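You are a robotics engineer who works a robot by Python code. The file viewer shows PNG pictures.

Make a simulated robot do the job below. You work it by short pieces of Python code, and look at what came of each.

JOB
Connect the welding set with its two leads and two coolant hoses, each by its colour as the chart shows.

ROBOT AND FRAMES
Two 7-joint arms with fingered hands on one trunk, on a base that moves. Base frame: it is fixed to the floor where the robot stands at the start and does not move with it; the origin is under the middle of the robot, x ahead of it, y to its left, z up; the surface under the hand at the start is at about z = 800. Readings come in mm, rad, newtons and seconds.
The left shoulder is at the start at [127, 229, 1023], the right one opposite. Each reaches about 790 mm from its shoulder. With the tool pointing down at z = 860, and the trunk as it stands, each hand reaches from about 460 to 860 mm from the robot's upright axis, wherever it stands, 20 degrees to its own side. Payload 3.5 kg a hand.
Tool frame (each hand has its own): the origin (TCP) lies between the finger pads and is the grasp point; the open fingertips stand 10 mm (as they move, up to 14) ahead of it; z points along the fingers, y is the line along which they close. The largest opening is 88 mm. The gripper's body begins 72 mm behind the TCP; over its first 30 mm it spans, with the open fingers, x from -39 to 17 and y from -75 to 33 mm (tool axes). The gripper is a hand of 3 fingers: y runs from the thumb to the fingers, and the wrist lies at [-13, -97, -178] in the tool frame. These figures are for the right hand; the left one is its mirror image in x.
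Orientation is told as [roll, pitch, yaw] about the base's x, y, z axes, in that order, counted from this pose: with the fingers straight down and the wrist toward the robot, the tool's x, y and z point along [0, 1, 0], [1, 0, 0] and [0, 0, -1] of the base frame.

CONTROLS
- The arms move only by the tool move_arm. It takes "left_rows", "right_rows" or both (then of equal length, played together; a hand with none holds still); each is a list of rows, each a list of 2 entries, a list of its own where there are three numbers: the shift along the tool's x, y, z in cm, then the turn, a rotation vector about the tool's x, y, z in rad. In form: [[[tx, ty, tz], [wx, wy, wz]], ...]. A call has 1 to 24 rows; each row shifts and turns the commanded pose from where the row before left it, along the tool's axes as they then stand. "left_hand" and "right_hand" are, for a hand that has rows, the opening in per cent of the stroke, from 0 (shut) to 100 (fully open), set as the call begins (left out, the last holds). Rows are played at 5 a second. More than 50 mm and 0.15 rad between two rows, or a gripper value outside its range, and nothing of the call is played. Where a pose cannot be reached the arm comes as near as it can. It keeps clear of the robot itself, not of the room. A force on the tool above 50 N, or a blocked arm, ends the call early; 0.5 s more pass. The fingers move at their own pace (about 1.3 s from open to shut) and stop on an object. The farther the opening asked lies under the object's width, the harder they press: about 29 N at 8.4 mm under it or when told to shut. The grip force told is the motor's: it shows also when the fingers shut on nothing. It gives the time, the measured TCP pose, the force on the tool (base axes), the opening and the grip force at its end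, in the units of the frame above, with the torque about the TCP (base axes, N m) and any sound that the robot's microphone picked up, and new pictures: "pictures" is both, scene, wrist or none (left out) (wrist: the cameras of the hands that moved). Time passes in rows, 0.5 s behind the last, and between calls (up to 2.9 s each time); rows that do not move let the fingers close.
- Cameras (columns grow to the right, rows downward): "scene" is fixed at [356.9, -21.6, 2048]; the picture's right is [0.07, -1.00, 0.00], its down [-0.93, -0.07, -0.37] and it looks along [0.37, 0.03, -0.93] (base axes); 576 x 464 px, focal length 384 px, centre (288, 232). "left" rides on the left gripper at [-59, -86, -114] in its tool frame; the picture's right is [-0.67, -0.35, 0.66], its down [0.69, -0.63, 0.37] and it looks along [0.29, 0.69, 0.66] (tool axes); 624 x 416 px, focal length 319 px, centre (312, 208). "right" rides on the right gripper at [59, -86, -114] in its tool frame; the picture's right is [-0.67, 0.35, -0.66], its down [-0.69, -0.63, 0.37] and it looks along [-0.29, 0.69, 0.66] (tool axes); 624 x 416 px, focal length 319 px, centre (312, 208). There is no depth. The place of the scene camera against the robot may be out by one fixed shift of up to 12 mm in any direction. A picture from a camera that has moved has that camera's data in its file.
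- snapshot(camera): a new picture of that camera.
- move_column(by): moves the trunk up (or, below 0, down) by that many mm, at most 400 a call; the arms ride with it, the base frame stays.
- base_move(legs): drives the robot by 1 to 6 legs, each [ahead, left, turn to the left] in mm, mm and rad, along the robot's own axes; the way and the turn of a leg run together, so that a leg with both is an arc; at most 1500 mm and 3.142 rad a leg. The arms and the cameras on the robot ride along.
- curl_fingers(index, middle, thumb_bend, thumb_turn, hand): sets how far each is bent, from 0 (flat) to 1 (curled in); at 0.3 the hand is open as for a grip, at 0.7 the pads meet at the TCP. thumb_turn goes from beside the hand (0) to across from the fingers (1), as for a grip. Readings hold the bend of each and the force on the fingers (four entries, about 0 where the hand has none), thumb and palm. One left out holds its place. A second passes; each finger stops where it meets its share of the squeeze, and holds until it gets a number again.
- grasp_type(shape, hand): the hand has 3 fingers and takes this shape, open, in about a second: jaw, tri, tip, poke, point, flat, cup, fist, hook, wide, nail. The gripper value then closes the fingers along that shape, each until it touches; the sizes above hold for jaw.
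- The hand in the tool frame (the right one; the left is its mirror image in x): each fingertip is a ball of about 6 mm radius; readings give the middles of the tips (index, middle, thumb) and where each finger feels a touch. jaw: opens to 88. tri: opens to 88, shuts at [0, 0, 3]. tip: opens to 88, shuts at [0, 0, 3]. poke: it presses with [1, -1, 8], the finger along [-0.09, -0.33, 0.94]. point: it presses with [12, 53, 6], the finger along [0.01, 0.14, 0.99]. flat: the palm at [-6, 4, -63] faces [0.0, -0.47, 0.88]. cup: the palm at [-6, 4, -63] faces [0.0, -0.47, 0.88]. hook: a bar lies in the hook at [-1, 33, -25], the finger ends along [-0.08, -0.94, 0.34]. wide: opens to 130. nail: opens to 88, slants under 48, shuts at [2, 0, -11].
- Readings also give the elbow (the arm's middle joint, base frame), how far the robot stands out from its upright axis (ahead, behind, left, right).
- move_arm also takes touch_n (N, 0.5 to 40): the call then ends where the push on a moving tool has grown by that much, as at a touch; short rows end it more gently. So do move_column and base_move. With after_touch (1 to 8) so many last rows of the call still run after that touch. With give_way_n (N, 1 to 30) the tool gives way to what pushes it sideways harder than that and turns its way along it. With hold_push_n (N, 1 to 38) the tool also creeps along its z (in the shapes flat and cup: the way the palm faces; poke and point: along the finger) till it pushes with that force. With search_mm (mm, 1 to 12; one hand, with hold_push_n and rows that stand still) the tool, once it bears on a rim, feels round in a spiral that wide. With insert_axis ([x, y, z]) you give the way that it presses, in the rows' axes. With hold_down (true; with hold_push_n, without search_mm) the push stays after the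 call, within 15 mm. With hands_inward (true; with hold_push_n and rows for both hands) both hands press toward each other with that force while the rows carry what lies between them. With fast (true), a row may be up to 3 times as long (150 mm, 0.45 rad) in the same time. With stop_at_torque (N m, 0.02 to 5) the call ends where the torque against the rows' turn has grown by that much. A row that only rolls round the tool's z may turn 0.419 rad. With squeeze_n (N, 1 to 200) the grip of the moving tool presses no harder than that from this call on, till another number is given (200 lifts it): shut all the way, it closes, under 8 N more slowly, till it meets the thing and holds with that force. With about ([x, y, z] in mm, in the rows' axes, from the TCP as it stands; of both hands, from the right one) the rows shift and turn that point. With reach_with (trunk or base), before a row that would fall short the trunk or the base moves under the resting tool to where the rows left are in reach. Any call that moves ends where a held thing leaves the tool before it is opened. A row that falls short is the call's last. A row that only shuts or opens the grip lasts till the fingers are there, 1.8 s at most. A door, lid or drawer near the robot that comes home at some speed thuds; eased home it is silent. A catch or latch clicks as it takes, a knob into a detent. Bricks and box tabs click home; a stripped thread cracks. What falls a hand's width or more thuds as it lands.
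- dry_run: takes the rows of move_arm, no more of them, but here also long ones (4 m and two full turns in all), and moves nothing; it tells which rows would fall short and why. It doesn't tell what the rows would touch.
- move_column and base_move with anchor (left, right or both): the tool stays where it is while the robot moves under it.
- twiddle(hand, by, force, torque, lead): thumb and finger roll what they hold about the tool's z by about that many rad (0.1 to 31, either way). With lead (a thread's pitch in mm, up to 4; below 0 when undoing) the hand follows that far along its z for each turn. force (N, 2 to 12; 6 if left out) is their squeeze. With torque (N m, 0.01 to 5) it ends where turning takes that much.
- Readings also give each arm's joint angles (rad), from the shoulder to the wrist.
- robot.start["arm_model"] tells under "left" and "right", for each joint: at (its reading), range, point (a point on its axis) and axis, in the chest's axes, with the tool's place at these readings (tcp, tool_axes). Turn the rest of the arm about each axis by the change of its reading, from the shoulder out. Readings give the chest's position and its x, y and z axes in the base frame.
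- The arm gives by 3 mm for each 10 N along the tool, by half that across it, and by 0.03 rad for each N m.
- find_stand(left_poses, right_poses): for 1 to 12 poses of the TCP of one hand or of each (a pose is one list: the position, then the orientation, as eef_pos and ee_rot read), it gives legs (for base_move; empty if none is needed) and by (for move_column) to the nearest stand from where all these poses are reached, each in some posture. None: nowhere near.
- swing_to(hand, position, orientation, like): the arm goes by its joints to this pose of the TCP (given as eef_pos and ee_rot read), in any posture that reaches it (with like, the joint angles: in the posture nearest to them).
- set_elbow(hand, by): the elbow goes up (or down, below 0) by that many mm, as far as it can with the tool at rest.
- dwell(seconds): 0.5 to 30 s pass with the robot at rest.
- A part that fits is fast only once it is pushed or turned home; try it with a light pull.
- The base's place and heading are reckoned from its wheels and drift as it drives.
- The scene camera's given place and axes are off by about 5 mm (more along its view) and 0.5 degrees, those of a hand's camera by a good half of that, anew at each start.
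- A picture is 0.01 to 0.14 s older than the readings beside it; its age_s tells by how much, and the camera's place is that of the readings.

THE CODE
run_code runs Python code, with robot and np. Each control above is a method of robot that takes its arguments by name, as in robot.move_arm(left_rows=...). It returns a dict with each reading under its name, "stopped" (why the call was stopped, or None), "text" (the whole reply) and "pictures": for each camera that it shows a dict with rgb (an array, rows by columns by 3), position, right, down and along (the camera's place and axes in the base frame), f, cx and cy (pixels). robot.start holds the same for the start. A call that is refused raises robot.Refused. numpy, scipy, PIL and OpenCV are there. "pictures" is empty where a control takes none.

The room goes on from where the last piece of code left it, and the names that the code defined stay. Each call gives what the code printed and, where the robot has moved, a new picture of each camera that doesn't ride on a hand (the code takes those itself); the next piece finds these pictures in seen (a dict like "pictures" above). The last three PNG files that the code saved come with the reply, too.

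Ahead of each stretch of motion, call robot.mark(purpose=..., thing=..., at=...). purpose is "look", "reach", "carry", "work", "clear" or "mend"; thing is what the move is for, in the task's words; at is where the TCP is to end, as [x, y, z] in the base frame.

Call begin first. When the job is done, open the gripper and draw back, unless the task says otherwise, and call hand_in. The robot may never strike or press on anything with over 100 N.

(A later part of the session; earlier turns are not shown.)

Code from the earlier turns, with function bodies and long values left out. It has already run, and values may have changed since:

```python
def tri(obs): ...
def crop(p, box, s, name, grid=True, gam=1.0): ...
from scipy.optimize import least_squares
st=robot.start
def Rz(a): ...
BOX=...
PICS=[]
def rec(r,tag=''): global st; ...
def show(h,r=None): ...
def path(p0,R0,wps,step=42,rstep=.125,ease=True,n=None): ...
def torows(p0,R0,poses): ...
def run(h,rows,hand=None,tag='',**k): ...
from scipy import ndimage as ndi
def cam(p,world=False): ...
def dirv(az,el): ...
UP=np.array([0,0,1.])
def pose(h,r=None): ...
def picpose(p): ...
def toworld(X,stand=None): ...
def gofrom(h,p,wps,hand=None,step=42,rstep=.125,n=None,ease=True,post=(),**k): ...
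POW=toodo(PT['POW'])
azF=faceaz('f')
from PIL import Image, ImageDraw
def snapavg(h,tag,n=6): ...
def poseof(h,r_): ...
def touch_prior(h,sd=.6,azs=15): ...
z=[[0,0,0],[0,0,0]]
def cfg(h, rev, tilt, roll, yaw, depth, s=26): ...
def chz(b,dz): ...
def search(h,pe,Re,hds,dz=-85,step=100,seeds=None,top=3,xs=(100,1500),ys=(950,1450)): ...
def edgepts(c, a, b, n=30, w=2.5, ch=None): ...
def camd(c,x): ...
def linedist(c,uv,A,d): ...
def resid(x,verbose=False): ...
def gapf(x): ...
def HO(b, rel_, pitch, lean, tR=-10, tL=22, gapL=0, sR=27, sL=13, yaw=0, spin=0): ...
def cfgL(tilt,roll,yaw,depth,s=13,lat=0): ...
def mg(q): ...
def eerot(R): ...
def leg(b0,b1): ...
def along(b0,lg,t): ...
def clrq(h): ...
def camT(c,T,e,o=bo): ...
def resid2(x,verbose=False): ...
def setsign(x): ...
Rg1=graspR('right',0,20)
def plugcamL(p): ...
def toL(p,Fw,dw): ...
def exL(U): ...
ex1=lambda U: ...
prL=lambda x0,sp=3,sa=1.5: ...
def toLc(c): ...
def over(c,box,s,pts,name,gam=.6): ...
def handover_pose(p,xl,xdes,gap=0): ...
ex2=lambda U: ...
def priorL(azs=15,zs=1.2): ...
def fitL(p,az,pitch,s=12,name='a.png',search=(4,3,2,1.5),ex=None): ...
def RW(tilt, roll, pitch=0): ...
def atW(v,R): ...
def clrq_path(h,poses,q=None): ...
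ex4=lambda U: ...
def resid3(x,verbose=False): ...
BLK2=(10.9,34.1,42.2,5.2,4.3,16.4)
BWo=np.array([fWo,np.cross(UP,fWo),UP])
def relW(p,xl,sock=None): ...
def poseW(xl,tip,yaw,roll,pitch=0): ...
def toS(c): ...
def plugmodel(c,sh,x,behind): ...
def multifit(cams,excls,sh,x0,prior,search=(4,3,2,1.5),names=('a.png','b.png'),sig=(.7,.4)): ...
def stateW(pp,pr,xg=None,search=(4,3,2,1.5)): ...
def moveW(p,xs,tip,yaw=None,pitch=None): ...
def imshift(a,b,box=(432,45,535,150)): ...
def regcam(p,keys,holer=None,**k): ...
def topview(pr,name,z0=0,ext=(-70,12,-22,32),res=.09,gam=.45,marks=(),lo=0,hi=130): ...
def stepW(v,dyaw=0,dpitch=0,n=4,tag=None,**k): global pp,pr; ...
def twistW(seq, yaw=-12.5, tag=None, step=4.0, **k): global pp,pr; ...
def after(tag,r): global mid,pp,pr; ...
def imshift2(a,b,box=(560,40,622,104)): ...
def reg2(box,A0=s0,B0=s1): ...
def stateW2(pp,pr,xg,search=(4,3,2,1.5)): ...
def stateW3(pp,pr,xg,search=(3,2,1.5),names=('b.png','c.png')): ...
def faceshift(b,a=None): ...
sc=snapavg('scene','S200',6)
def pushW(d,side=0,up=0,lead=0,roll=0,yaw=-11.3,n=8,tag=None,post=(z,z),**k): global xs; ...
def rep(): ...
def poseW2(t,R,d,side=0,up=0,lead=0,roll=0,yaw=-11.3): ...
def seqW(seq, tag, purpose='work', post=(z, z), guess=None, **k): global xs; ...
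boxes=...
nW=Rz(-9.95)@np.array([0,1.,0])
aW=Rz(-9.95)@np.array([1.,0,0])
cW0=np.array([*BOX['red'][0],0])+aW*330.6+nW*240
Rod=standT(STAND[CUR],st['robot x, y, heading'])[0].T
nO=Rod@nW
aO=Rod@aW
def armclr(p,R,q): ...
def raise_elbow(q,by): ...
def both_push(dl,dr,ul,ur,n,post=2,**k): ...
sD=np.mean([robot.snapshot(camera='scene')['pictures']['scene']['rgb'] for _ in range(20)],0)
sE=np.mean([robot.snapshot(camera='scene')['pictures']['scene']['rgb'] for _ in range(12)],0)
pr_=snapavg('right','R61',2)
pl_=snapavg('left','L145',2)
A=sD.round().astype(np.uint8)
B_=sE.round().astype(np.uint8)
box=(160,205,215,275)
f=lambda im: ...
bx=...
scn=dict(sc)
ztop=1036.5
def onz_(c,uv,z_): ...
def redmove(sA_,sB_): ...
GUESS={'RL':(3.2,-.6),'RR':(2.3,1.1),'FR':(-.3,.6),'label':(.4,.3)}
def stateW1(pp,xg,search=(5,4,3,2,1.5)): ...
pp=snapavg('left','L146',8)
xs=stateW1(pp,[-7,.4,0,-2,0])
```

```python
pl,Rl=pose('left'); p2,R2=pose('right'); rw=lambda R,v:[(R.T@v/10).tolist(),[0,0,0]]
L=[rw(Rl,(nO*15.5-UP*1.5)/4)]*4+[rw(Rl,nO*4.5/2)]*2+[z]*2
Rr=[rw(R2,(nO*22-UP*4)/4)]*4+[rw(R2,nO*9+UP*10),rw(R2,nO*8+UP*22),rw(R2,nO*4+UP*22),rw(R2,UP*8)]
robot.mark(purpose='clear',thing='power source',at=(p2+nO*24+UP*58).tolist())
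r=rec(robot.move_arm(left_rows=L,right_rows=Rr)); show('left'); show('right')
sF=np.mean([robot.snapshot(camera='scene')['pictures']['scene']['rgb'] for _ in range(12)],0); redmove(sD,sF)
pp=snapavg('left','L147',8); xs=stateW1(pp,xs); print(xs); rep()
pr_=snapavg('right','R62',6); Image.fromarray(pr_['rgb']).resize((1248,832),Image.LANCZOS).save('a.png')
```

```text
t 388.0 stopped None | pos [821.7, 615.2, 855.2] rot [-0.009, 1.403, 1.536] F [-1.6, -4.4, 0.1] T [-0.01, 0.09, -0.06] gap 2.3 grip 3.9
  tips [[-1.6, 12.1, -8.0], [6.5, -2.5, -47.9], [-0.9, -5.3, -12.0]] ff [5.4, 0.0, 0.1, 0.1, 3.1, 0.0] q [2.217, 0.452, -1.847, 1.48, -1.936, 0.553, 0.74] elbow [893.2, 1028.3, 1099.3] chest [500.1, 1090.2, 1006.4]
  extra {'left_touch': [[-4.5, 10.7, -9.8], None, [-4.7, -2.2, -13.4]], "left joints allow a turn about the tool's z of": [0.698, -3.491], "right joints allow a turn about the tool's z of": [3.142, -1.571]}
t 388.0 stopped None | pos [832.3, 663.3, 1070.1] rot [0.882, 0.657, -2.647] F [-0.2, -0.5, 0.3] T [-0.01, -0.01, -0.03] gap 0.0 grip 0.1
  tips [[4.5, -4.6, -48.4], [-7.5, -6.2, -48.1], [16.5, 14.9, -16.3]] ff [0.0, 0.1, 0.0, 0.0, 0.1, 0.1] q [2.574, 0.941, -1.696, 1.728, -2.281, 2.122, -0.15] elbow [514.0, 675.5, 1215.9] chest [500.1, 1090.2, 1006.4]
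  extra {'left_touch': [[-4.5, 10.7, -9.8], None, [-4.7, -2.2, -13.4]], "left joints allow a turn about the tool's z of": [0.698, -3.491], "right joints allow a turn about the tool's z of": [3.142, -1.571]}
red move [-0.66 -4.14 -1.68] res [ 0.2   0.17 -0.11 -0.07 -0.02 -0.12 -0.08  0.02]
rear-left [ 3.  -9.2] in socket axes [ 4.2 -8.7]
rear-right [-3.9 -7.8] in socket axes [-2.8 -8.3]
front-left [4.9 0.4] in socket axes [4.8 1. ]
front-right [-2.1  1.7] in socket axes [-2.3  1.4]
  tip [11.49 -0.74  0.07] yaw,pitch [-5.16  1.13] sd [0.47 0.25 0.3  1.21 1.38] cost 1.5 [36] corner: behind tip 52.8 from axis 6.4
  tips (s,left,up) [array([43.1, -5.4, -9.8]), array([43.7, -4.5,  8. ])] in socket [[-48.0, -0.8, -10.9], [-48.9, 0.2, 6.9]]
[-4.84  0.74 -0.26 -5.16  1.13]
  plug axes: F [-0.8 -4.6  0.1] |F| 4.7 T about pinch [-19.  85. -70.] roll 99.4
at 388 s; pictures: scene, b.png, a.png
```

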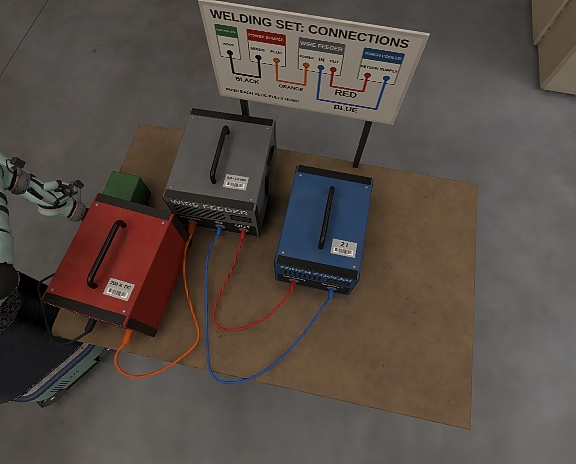

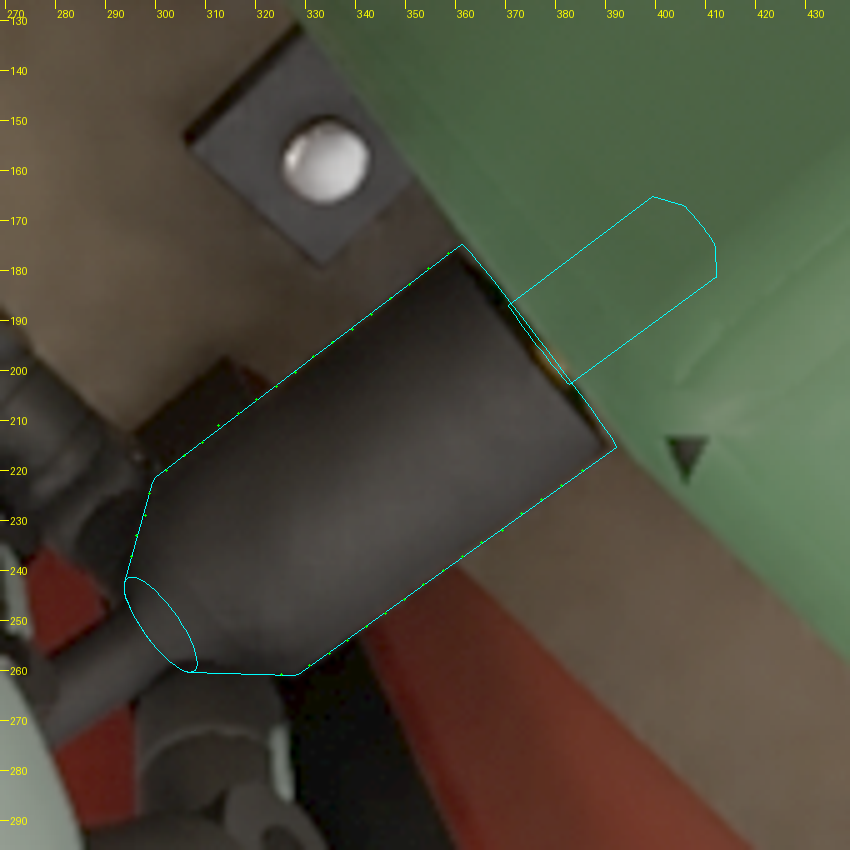

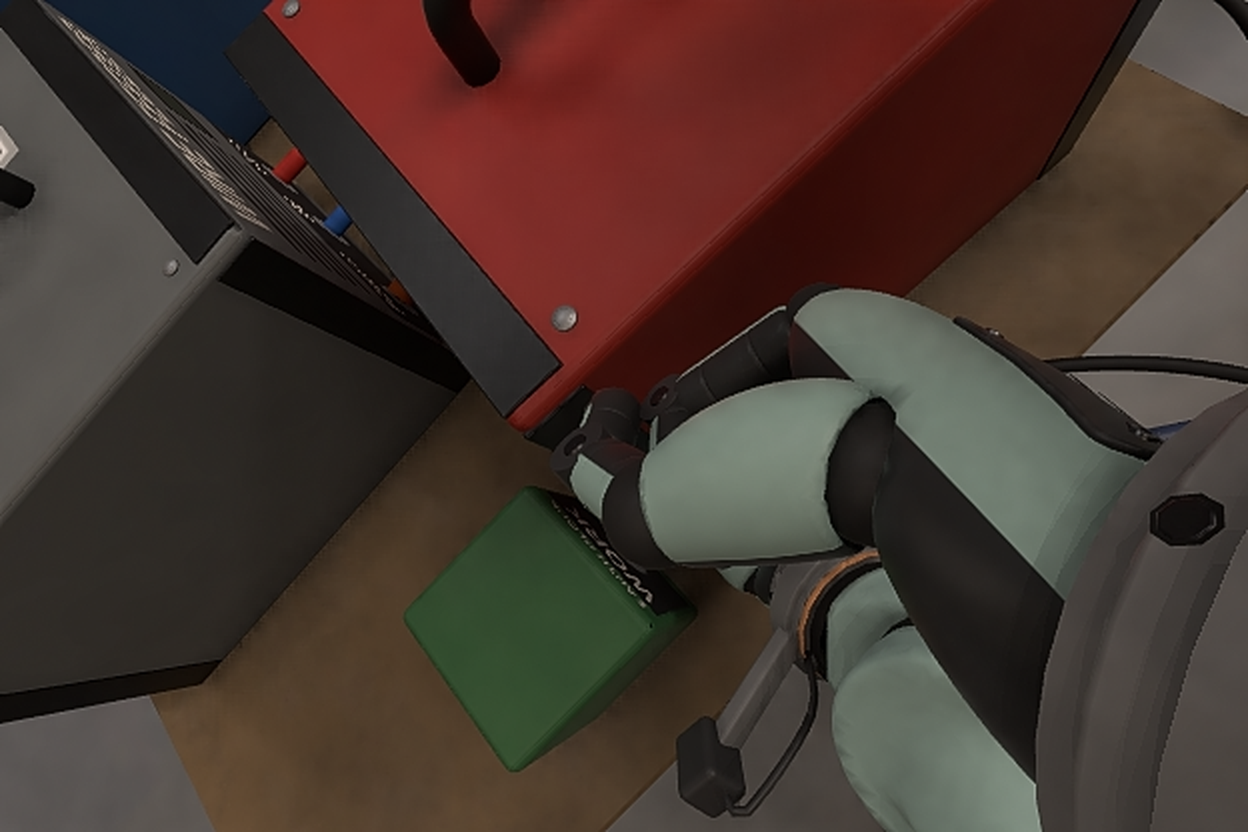

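```python
t,R=picpose(pp); t2,R2=poseW2(t,R,0.3,-0.3,1,0,-7,yaw=-3)
robot.mark(purpose='mend',thing='black lead plug at WORK',at=t2.tolist())
r=gofrom('left',pp,[(t2,R2)],hand=7,n=3,ease=False)
pp=snapavg('left','L148',8); xs=stateW1(pp,[-5.3,.5,-.3,-3,2.5]); print(xs); rep()
```

```text
t 389.6 stopped None | pos [821.0, 618.0, 858.0] rot [0.32, 1.524, 1.864] F [-0.4, -3.0, 0.0] T [0.01, 0.09, -0.1] gap 8.9 grip 0.2
  tips [[-1.9, 14.1, -8.4], [6.4, -4.1, -41.0], [-1.3, -10.9, -11.3]] ff [6.1, 0.1, 0.1, 0.0, 0.1, 0.0] q [2.129, 0.499, -1.784, 1.55, -2.297, 0.531, 1.011] elbow [912.9, 1040.9, 1082.8] chest [500.2, 1090.5, 1006.4]
  extra {'left_touch': [[-4.5, 11.0, -9.3], None, None], "left joints allow a turn about the tool's z of": [0.698, -3.491]}
  touch(plug frame) [[-7.4, -11.0, 7.2], None, None] tips [[-4.7, -14.1, 7.2], [-8.0, 4.1, 40.7], [-5.1, 10.9, 10.2]]
  tip [11.2  -0.64  0.29] yaw,pitch [-4.06  2.7 ] sd [0.5  0.29 0.29 1.42 1.26] cost 4.5 [40] corner: behind tip 52.6 from axis 5.5
  tips (s,left,up) [array([43.3, -3.9, -9.4]), array([42.7, -2.2, 15.7])] in socket [[-48.1, -0.4, -11.9], [-48.5, 1.4, 13.2]]
[-5.14  0.52 -0.48 -4.06  2.7 ]
  plug axes: F [ 0.1 -3.   0. ] |F| 3.0 T about pinch [ -1.  91. -98.] roll 92.3
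at 390 s; pictures: scene, b.png
```

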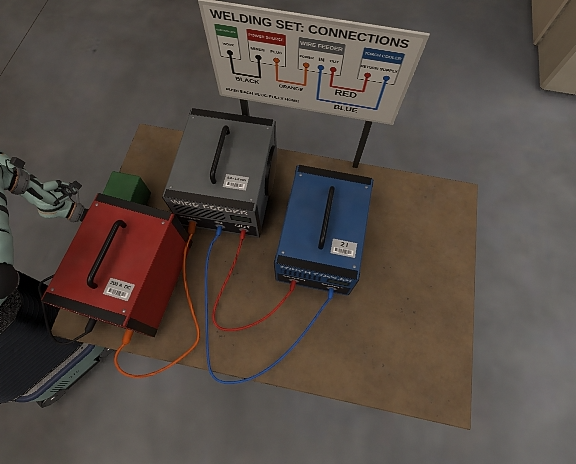

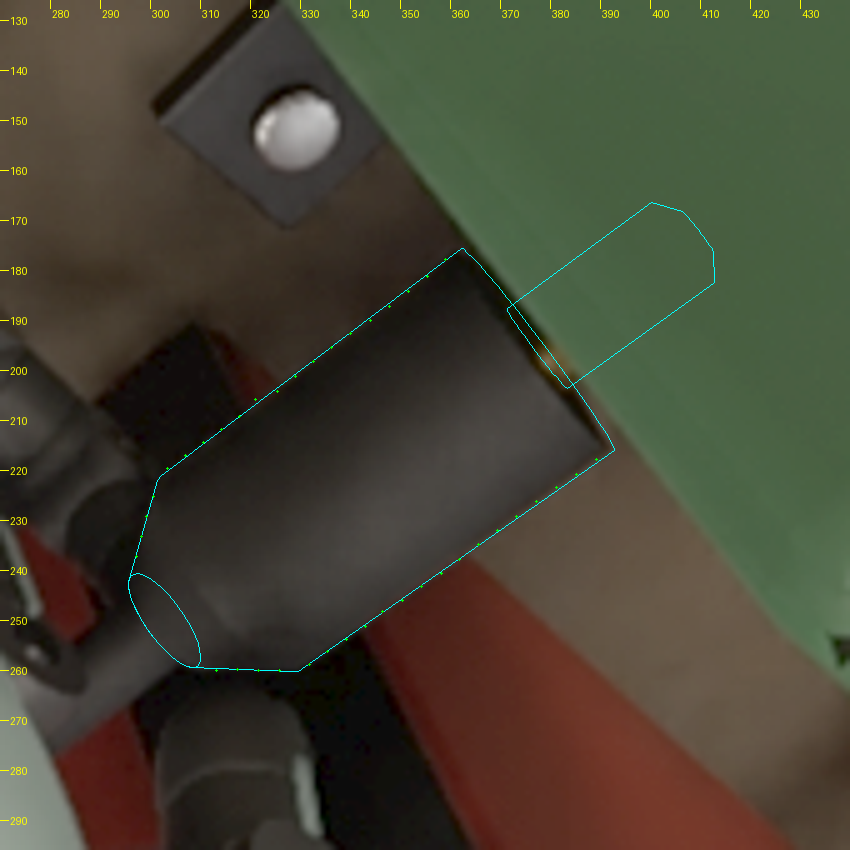

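```python
t,R=picpose(pp); P=lambda d,s,u,l=0:poseW2(t,R,d,s,u,l,0,yaw=0)
poses=[P(0,1.5,0),P(0,1.5,0),P(0,1.5,0),P(1,-.5,.4),P(2.5,-2.2,.7,1)]+[P(2.5+12.5*i/6,-2.4,.7,1+3*i/6) for i in range(1,7)]
robot.mark(purpose='work',thing='black lead plug into WORK',at=(t+BWo.T@[6,-1,0]).tolist())
r=run('left',torows(t,R,poses)+[z],hand=0,squeeze_n=200); print('heard',r.get('heard'))
pp=snapavg('left','L149',8); xs=stateW1(pp,[-.5,.2,0,-1,0] if r.get('heard') else [-4,.3,0,-2,1]); print(xs); rep()
```

```text
t 392.5 stopped None | pos [828.4, 612.5, 859.3] rot [1.023, 1.472, 2.564] F [-21.6, -1.0, 1.1] T [-0.03, 0.14, 0.28] gap 6.3 grip 29.6
  tips [[-2.0, 13.0, -8.9], [7.7, -1.3, -48.2], [0.4, -4.0, -14.3]] ff [23.8, 0.0, 0.0, 0.0, 20.2, 0.1] q [2.138, 0.496, -1.819, 1.485, -2.084, 0.415, 0.923] elbow [910.7, 1039.3, 1082.9] chest [494.9, 1089.8, 1007.3]
  extra {'left_touch': [[-2.1, 10.5, -10.7], None, [-2.4, -0.8, -14.5]], "left joints allow a turn about the tool's z of": [0.873, -3.491], 'heard': 'snap'}
heard snap
  tip [17.04 -0.8   0.17] yaw,pitch [-2.56 -0.26] sd [0.61 0.44 0.44 1.84 1.71] cost 3.4 [20] corner: behind tip 58.6 from axis 4.2
  tips (s,left,up) [array([42.2, -6.8, -9. ]), array([43.7, -2.4,  8.4])] in socket [[-41.8, -5.0, -8.5], [-43.1, -0.5, 8.9]]
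[ 0.66 -0.07  0.24 -2.56 -0.26]
  plug axes: F [-21.3  -3.9   1.1] |F| 21.7 T about pinch [-46.  50.  26.] roll 92.4
at 393 s; pictures: scene, b.png
```

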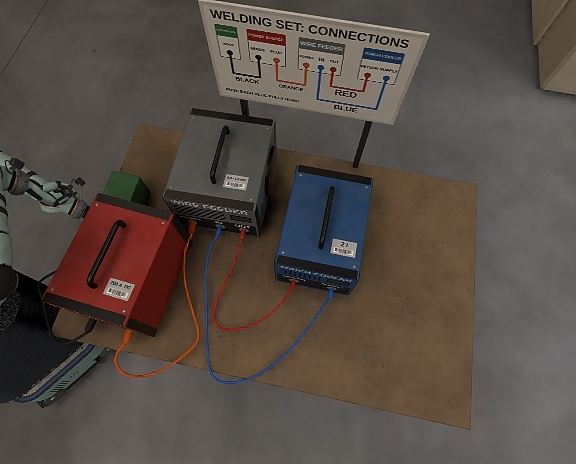

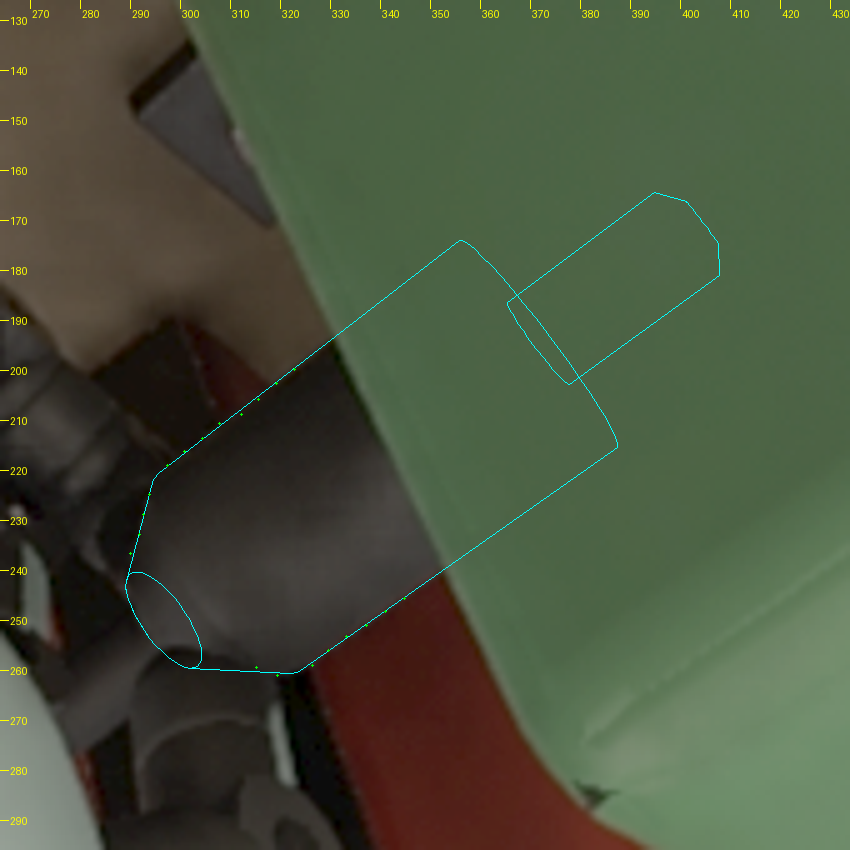

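```python
t,R=picpose(pp); poses=[poseW2(t,R,-15.5*u,.3*u,-1.*u,-3*u,0,yaw=0) for u in (.3,.6,.85,1)]
robot.mark(purpose='work',thing='light pull on the black plug in WORK',at=(t+BWo.T@[-2,0,0]).tolist())
r=run('left',torows(t,R,poses)+[z,z]); print('heard',r.get('heard'))
pp=snapavg('left','L150',8); xs=stateW1(pp,[0,.2,0,-1,0]); print(xs); rep()
```

```text
t 393.8 stopped None | pos [826.9, 613.4, 857.7] rot [0.583, 1.518, 2.126] F [7.3, -7.1, 2.1] T [0.04, 0.06, -0.19] gap 6.2 grip 29.3
  tips [[-3.2, 11.0, -10.2], [8.0, -2.2, -50.5], [-1.1, -4.1, -14.5]] ff [12.1, 0.1, 0.0, 0.1, 11.2, 0.1] q [2.135, 0.492, -1.799, 1.525, -2.246, 0.492, 0.995] elbow [909.5, 1040.2, 1078.9] chest [501.9, 1090.4, 1007.1]
  extra {'left_mean force': [6.43, -7.78, 1.79], 'left_touch': [[-4.0, 9.6, -11.9], None, [-4.0, -0.6, -14.4]], 'right_mean force': [-0.23, 0.04, 0.19], "left joints allow a turn about the tool's z of": [0.698, -0.175]}
heard None
  tip [16.67 -1.11  0.12] yaw,pitch [-4.48  0.51] sd [0.5  0.33 0.32 1.7  1.53] cost 3.7 [28] corner: behind tip 58.1 from axis 5.8
  tips (s,left,up) [array([42.9, -5.3, -8.4]), array([44.9, -2. ,  7. ])] in socket [[-42.7, -1.8, -8.8], [-44.6, 1.7, 6.6]]
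[ 0.32  0.17 -0.02 -4.48  0.51]
  plug axes: F [ 7.6 -6.6  1.8] |F| 10.3 T about pinch [ 26.  89. -91.] roll 92.3
at 394 s; pictures: scene, b.png
```

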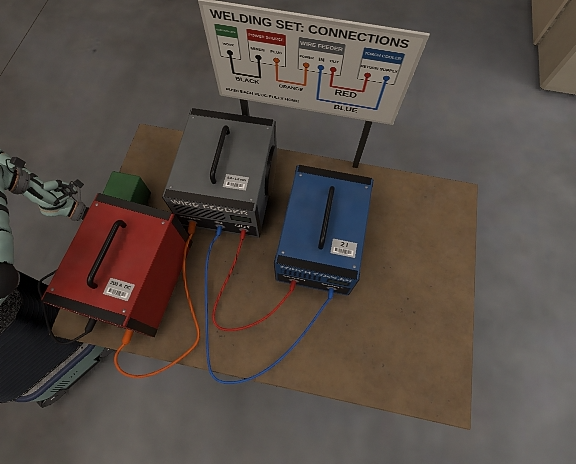

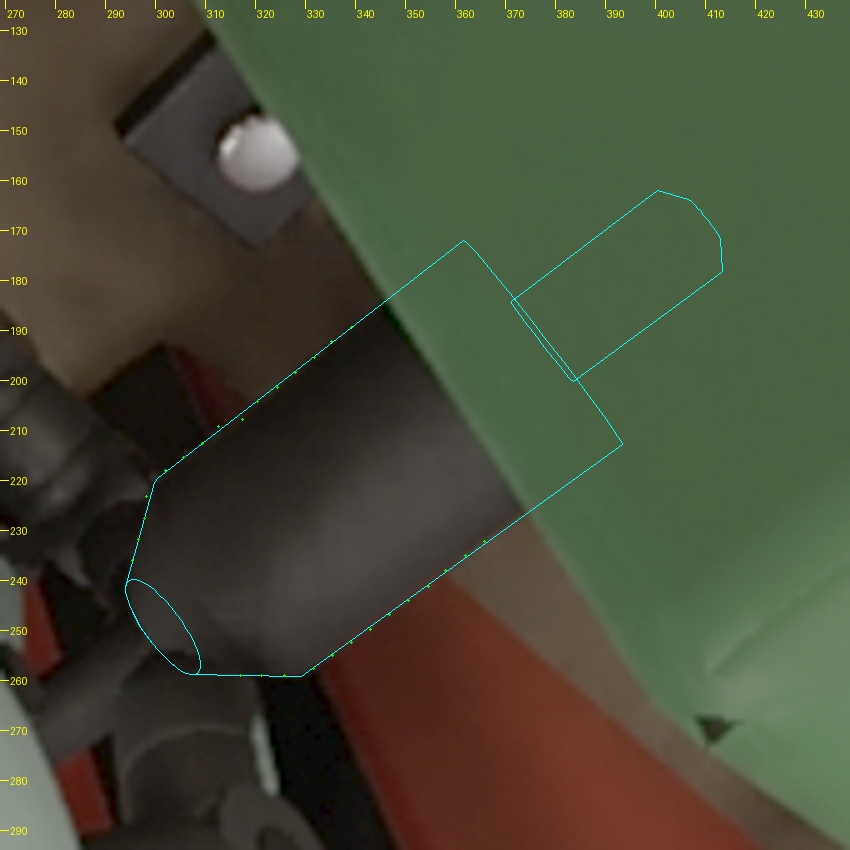

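```python
t,R=picpose(pp); p2,R2=pose('right'); W_=lambda v:BWo.T@np.array(v,float)
Lp=[(t+W_(v),R) for v in [(2.5,-2,-1),(3,0,-2),(4,12,-2),(6,36,0),(8,66,6),(10,92,18)]]
Rp_=[(p2+nO*30*u+UP*75*u,R2) for u in (.08,.25,.45,.65,.85,1)]
clrq_path('left',Lp); clrq_path('right',Rp_)
robot.mark(purpose='clear',thing='black lead plug in WORK',at=Lp[-1][0].tolist())
r=rec(robot.move_arm(left_rows=torows(t,R,Lp),right_rows=torows(p2,R2,Rp_),left_hand=40,touch_n=None) if 0 else robot.move_arm(left_rows=torows(t,R,Lp),right_rows=torows(p2,R2,Rp_),left_hand=40)); show('left'); show('right')
pl_=snapavg('left','L151',6); pr_=snapavg('right','R63',6)
Image.fromarray((255*(pl_['rgb']/255.)**.7).astype(np.uint8)).resize((1248,832),Image.LANCZOS).save('a.png'); Image.fromarray((255*(pr_['rgb']/255.)**.7).astype(np.uint8)).resize((1248,832),Image.LANCZOS).save('b.png')
```

```text
err 0.0 q [ 2.12  0.79 -1.78  1.9  -2.46  0.58  1.1 ] elbow [ 958. 1112. 1097.] {'fing': (-6, 'red'), 'thumb': (-6, 'red'), 'palm': (28, 'table'), 'flange': (51, 'green'), 'cam': (45, 'green')} mutual [92, 95, 103, 115, 128, 135]
err 0.0 q [ 2.73  0.86 -1.72  1.54 -2.22  2.22 -0.33] elbow [ 520.  711. 1250.] {'fing': (39, 'red')} mutual [95, 100, 109, 118, 128, 136]
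t 396.2 stopped None | pos [838.6, 707.6, 874.8] rot [0.576, 1.517, 2.12] F [0.1, -0.3, 0.1] T [0.02, -0.01, 0.03] gap 36.1 grip 0.0
  tips [[-1.2, 23.7, -11.3], [7.2, -3.1, -38.2], [-0.9, -24.6, -10.8]] ff [0.0, 0.0, 0.0, 0.1, 0.0, 0.1] q [2.124, 0.794, -1.772, 1.937, -2.485, 0.611, 1.122] elbow [955.1, 1115.9, 1099.3] chest [499.6, 1090.4, 1006.9]
  extra {"left joints allow a turn about the tool's z of": [0.349, -0.349], "right joints allow a turn about the tool's z of": [3.142, -1.571]}
t 396.2 stopped None | pos [838.3, 691.5, 1147.8] rot [0.886, 0.654, -2.645] F [0.6, 0.2, 0.0] T [-0.01, -0.01, -0.01] gap 0.0 grip 0.1
  tips [[4.5, -4.6, -48.4], [-7.5, -6.2, -48.1], [16.5, 14.9, -16.3]] ff [0.1, 0.1, 0.0, 0.0, 0.0, 0.0] q [2.738, 0.85, -1.728, 1.527, -2.215, 2.225, -0.34] elbow [515.7, 716.4, 1254.7] chest [499.6, 1090.4, 1006.9]
  extra {"left joints allow a turn about the tool's z of": [0.349, -0.349], "right joints allow a turn about the tool's z of": [3.142, -1.571]}
at 396 s; pictures: scene, a.png, b.png
```

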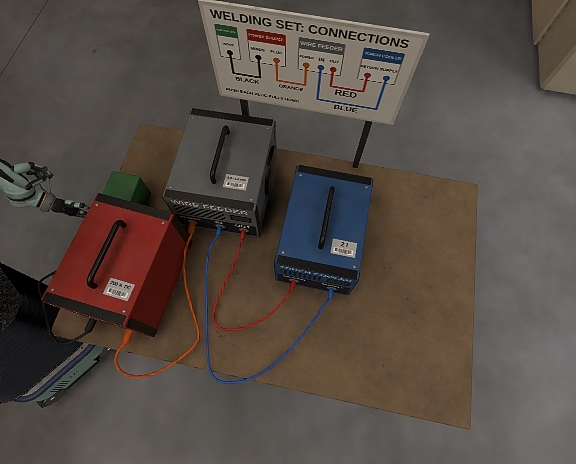

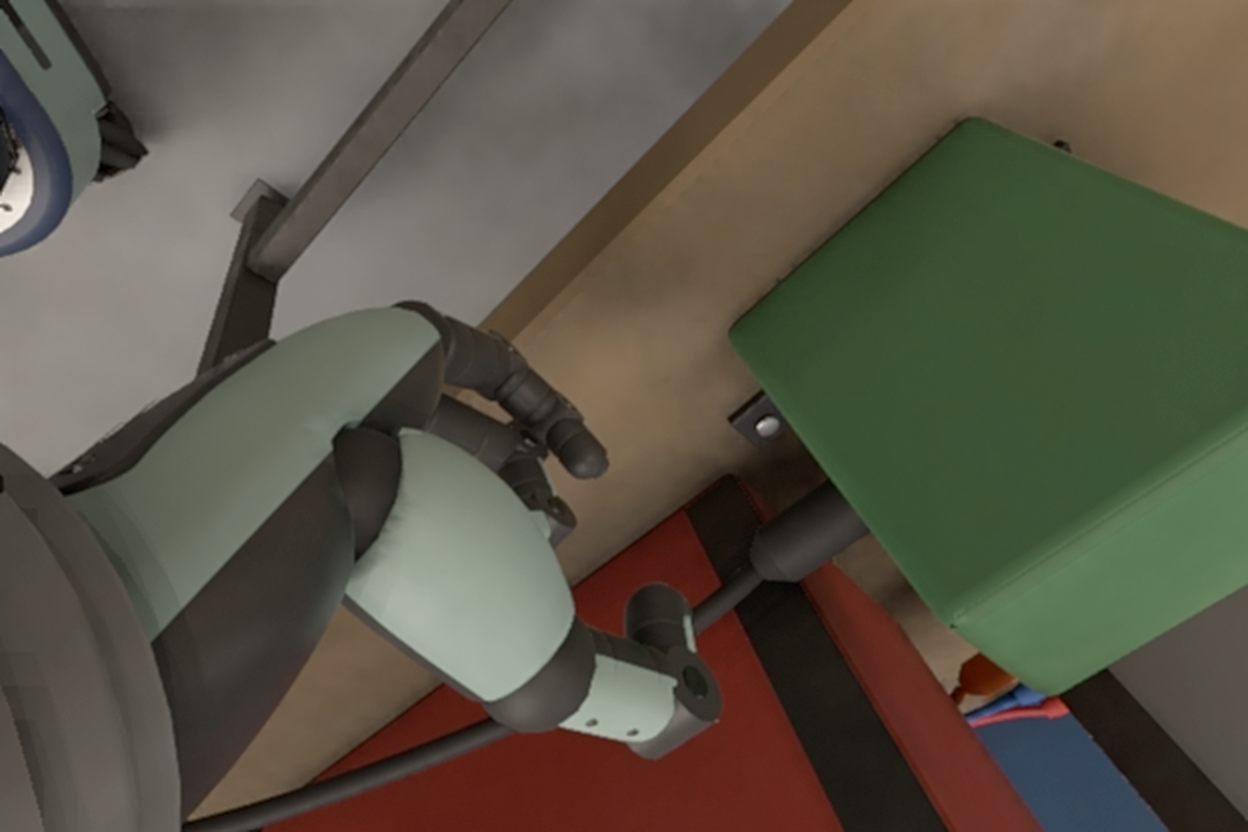

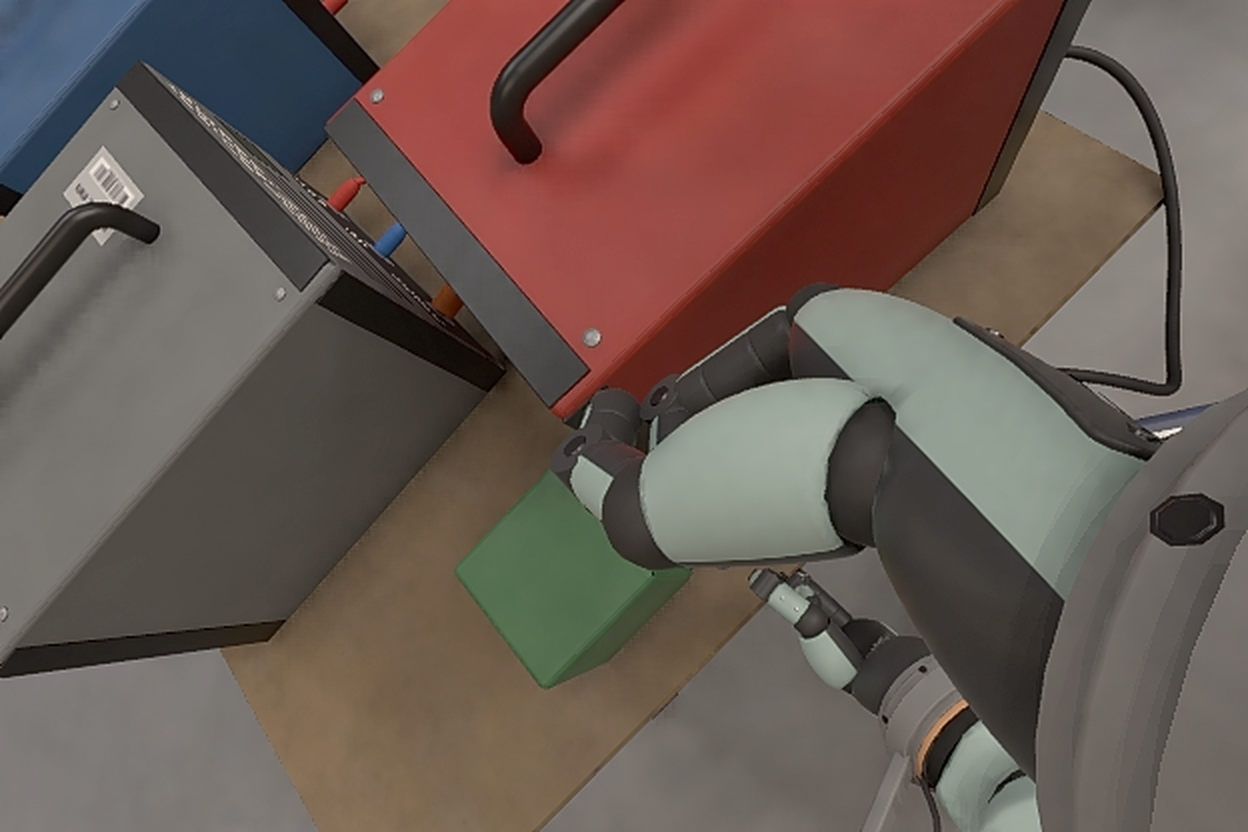

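```python
sc2=snapavg('scene','S201',12)
crop(sc2,(0,230,150,380),7,'a.png',gam=.5); crop(sc2,(165,200,365,320),6,'b.png',gam=.65); crop(pr_,(150,70,270,190),8,'c.png',gam=.55)
```

```text
at 396 s; pictures: a.png, b.png, c.png
```

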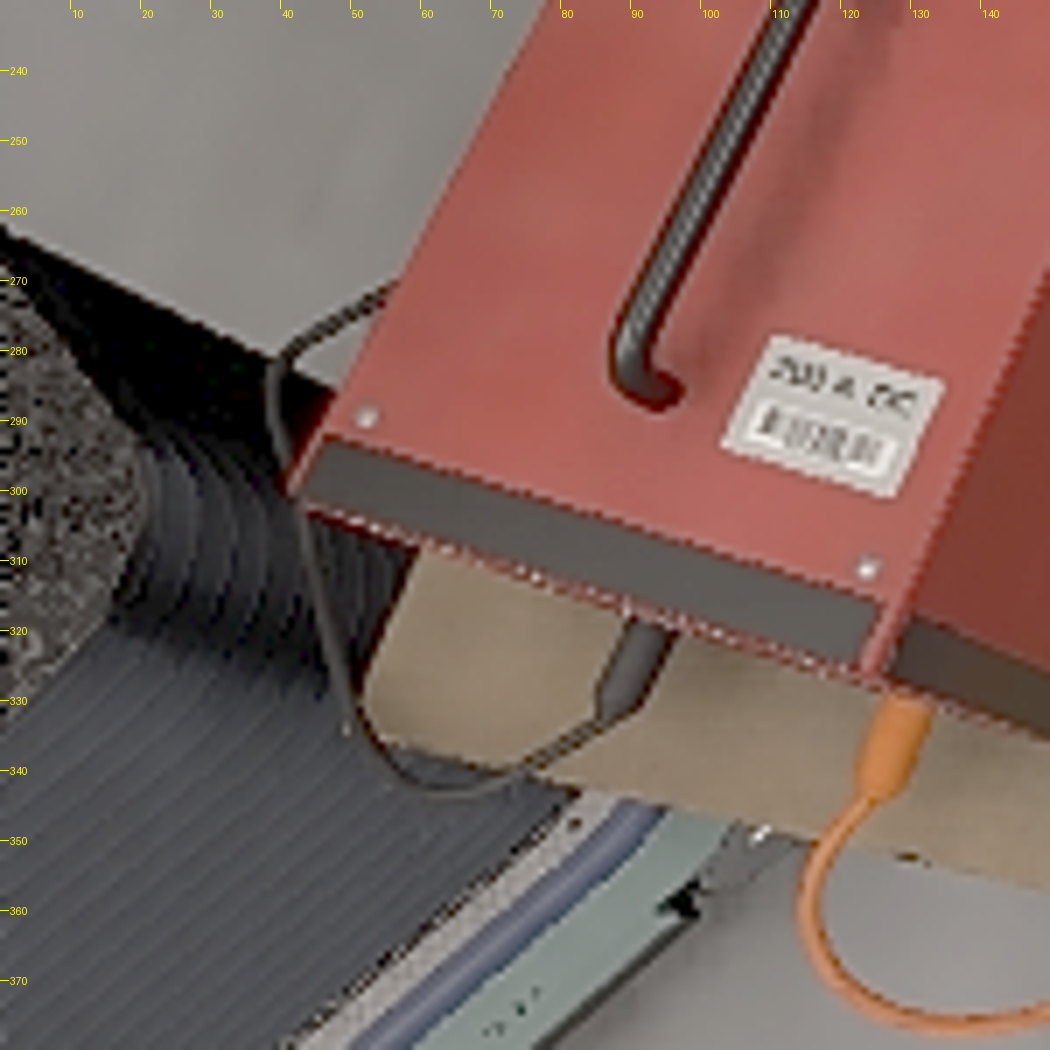

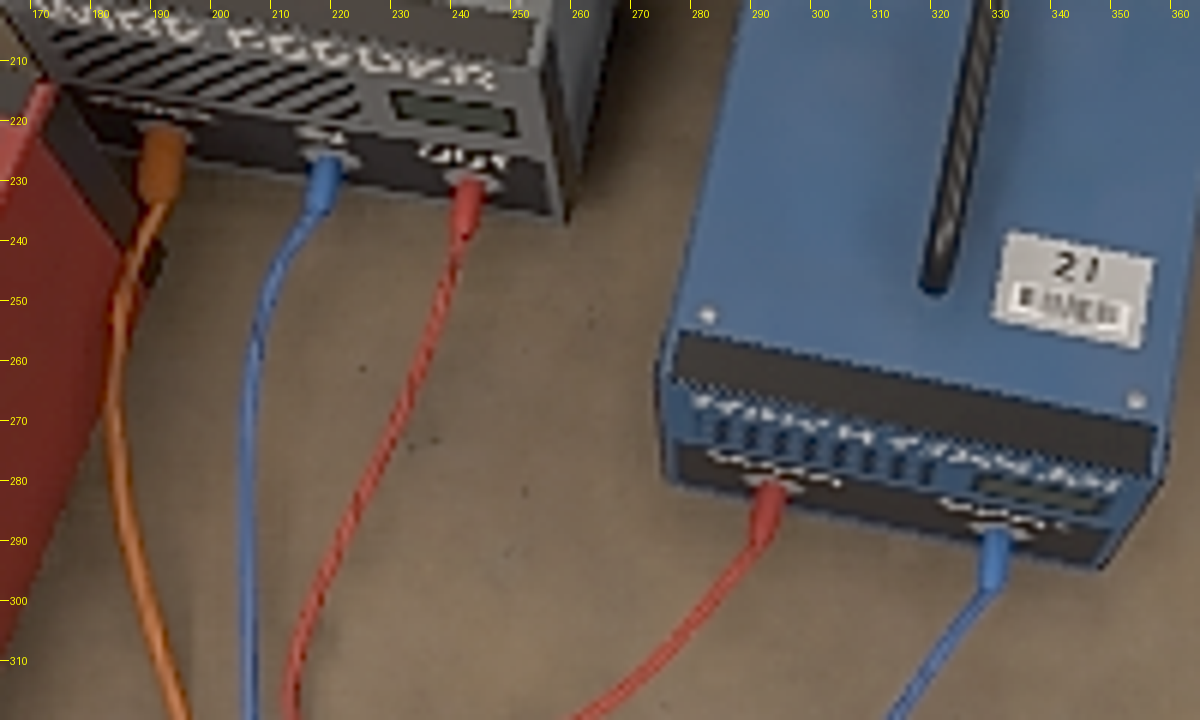

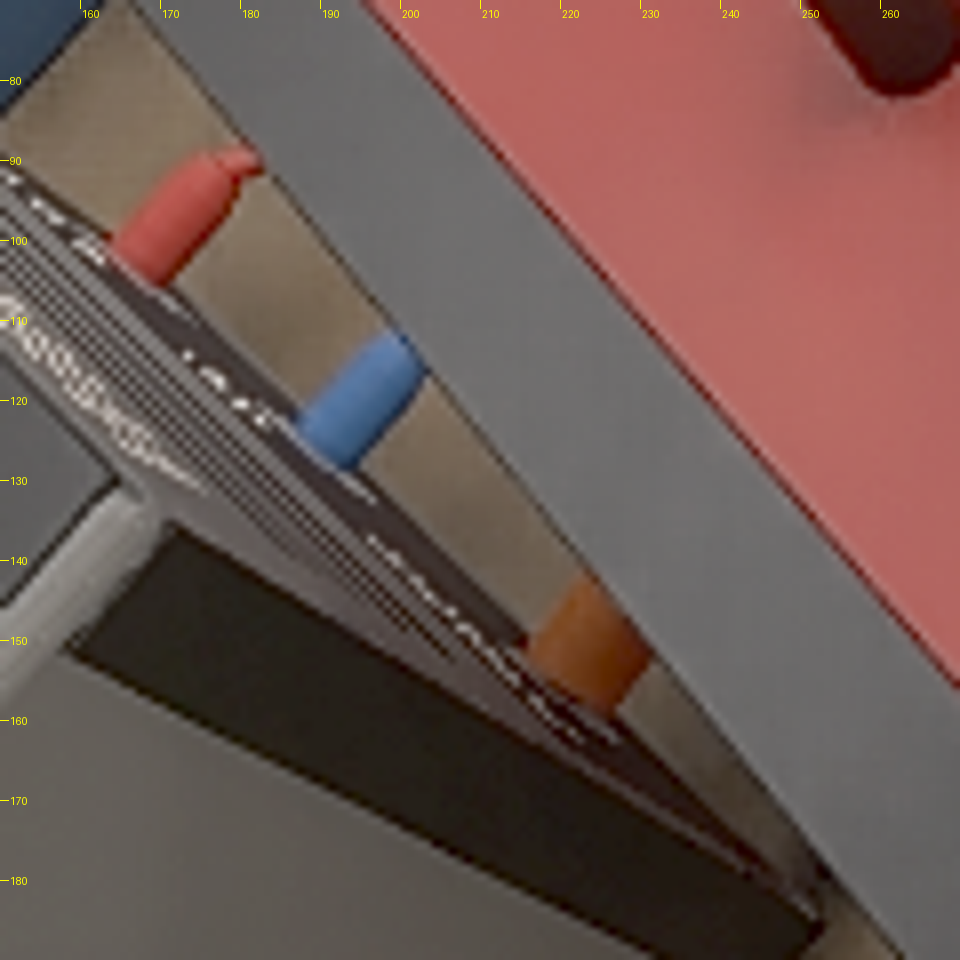

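```python
print('slack',tri([(sc2,39,281),(cam(pr_,world=True),587,194)]),'chest',toworld(st['chest position']))
S2=sc2['rgb'].astype(float)
for nm,b,zz,dv in [('PLUS',(120,334,132,346),854,None),('MINUS',(83,322,96,334),845,None),('POWER',(190,220,198,231),854,None)]:
    s=reg2(b,sD,S2)/1000; u=np.array([(b[0]+b[2])/2,(b[1]+b[3])/2]); X=onz_(sc2,u,zz); mvd=onz_(sc2,u+s,zz)-X
    c0=cW0; exp=(X-[*c0[:2],zz])@Rz(-1.68).T+[*c0[:2],zz]+[3,-9.2,0]-X; print(nm,'moved',mvd[:2].round(1),'red unit there',exp[:2].round(1))
t,R=pose('left'); p2,R2=pose('right')
Lp=path(t,R,[(t+nO*45+UP*70+aO*10,R)],n=6); Rp_=path(p2,R2,[(p2+nO*45+UP*45-aO*20,R2)],n=6)
clrq_path('left',Lp); clrq_path('right',Rp_); print(robot.dry_run(left_rows=torows(t,R,Lp),right_rows=torows(p2,R2,Rp_))['text'][:120])
```

```text
slack (array([607.05, 790.74, 858.35]), [array([-0.3,  0.1]), array([-1. ,  0.1])]) chest [ 519.62 1064.7  1006.9 ]
PLUS moved [0.6 1.7] red unit there [-0.  2.]
MINUS moved [3.2 0.7] red unit there [3.6 1.1]
POWER moved [-0.5 -2.3] red unit there [-4.4 -9.3]
err 0.0 q [ 2.33  0.99 -1.84  2.06 -2.19  0.54  0.97] elbow [ 952. 1171. 1157.] {'fing': (41, 'table'), 'thumb': (54, 'green')} mutual [176, 170, 164, 159, 154, 152]
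err 0.0 q [ 2.87  0.78 -1.74  1.45 -2.17  2.33 -0.43] elbow [ 513.  750. 1277.] {} mutual [180, 181, 183, 185, 188, 189]
every row is in reach
left fingertips at the last pose, as now bent (base frame): [[855.0, 762.0, 922.0], [849.0, 789.0,
at 396 s; pictures: scene
```

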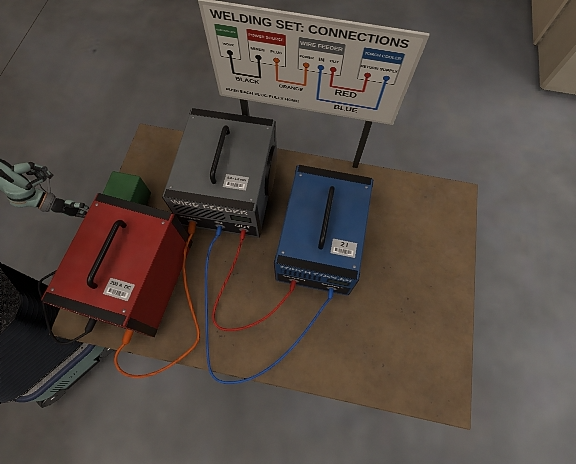

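```python
robot.mark(purpose='clear',thing='welding set',at=Lp[-1][0].tolist())
r=rec(robot.move_arm(left_rows=torows(t,R,Lp),right_rows=torows(p2,R2,Rp_),left_hand=100,right_hand=100)); print(r['stopped'],r.get('heard'))
r=rec(robot.grasp_type(shape='jaw',hand='right')); show('left'); show('right'); print(clrq('left'),clrq('right'))
pl_=snapavg('left','L152',8); pr_=snapavg('right','R64',8)
Image.fromarray((255*(pl_['rgb']/255.)**.7).astype(np.uint8)).resize((1248,832),Image.LANCZOS).save('a.png'); Image.fromarray((255*(pr_['rgb']/255.)**.7).astype(np.uint8)).resize((1248,832),Image.LANCZOS).save('b.png')
sc3=snapavg('scene','S202',10); Image.fromarray(sc3['rgb']).resize((1152,928),Image.LANCZOS).save('c.png')
```

```text
None None
t 399.4 stopped None | pos [854.0, 748.2, 945.0] rot [0.58, 1.518, 2.128] F [-0.7, 0.4, 0.5] T [-0.01, -0.01, 0.02] gap 83.2 grip 0.1
  tips [[-0.5, 48.9, 1.7], [7.2, -3.1, -38.2], [-0.3, -50.5, 1.1]] ff [0.0, 0.0, 0.0, 0.1, 0.1, 0.1] q [2.306, 0.986, -1.815, 2.065, -2.201, 0.557, 0.969] elbow [950.0, 1169.8, 1154.8] chest [499.4, 1091.8, 1008.8]
t 399.4 stopped None | pos [825.1, 740.1, 1191.6] rot [0.886, 0.654, -2.645] F [0.1, -0.2, -0.4] T [-0.01, 0.01, 0.01] gap 80.2 grip 0.1
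  tips [[4.6, 43.6, 4.3], [-8.7, 46.9, 3.0], [2.0, -48.3, 2.3]] ff [0.1, 0.1, 0.0, 0.1, 0.1, 0.0] q [2.866, 0.782, -1.742, 1.459, -2.164, 2.33, -0.415] elbow [509.6, 753.8, 1280.1] chest [499.4, 1091.8, 1008.8]
{'fing': (85, 'green'), 'thumb': (93, 'green'), 'palm': (139, 'green'), 'flange': (189, 'green'), 'cam': (210, 'green'), 'wrist': (231, 'green'), 'upper': (476, 'table'), 'fore': (239, 'green')} {'fing': (175, 'red'), 'thumb': (207, 'red'), 'palm': (216, 'red'), 'flange': (287, 'red'), 'cam': (329, 'red'), 'wrist': (329, 'red'), 'upper': (140, 'red'), 'fore': (202, 'red')}
at 400 s; pictures: scene, a.png, b.png, c.png
```

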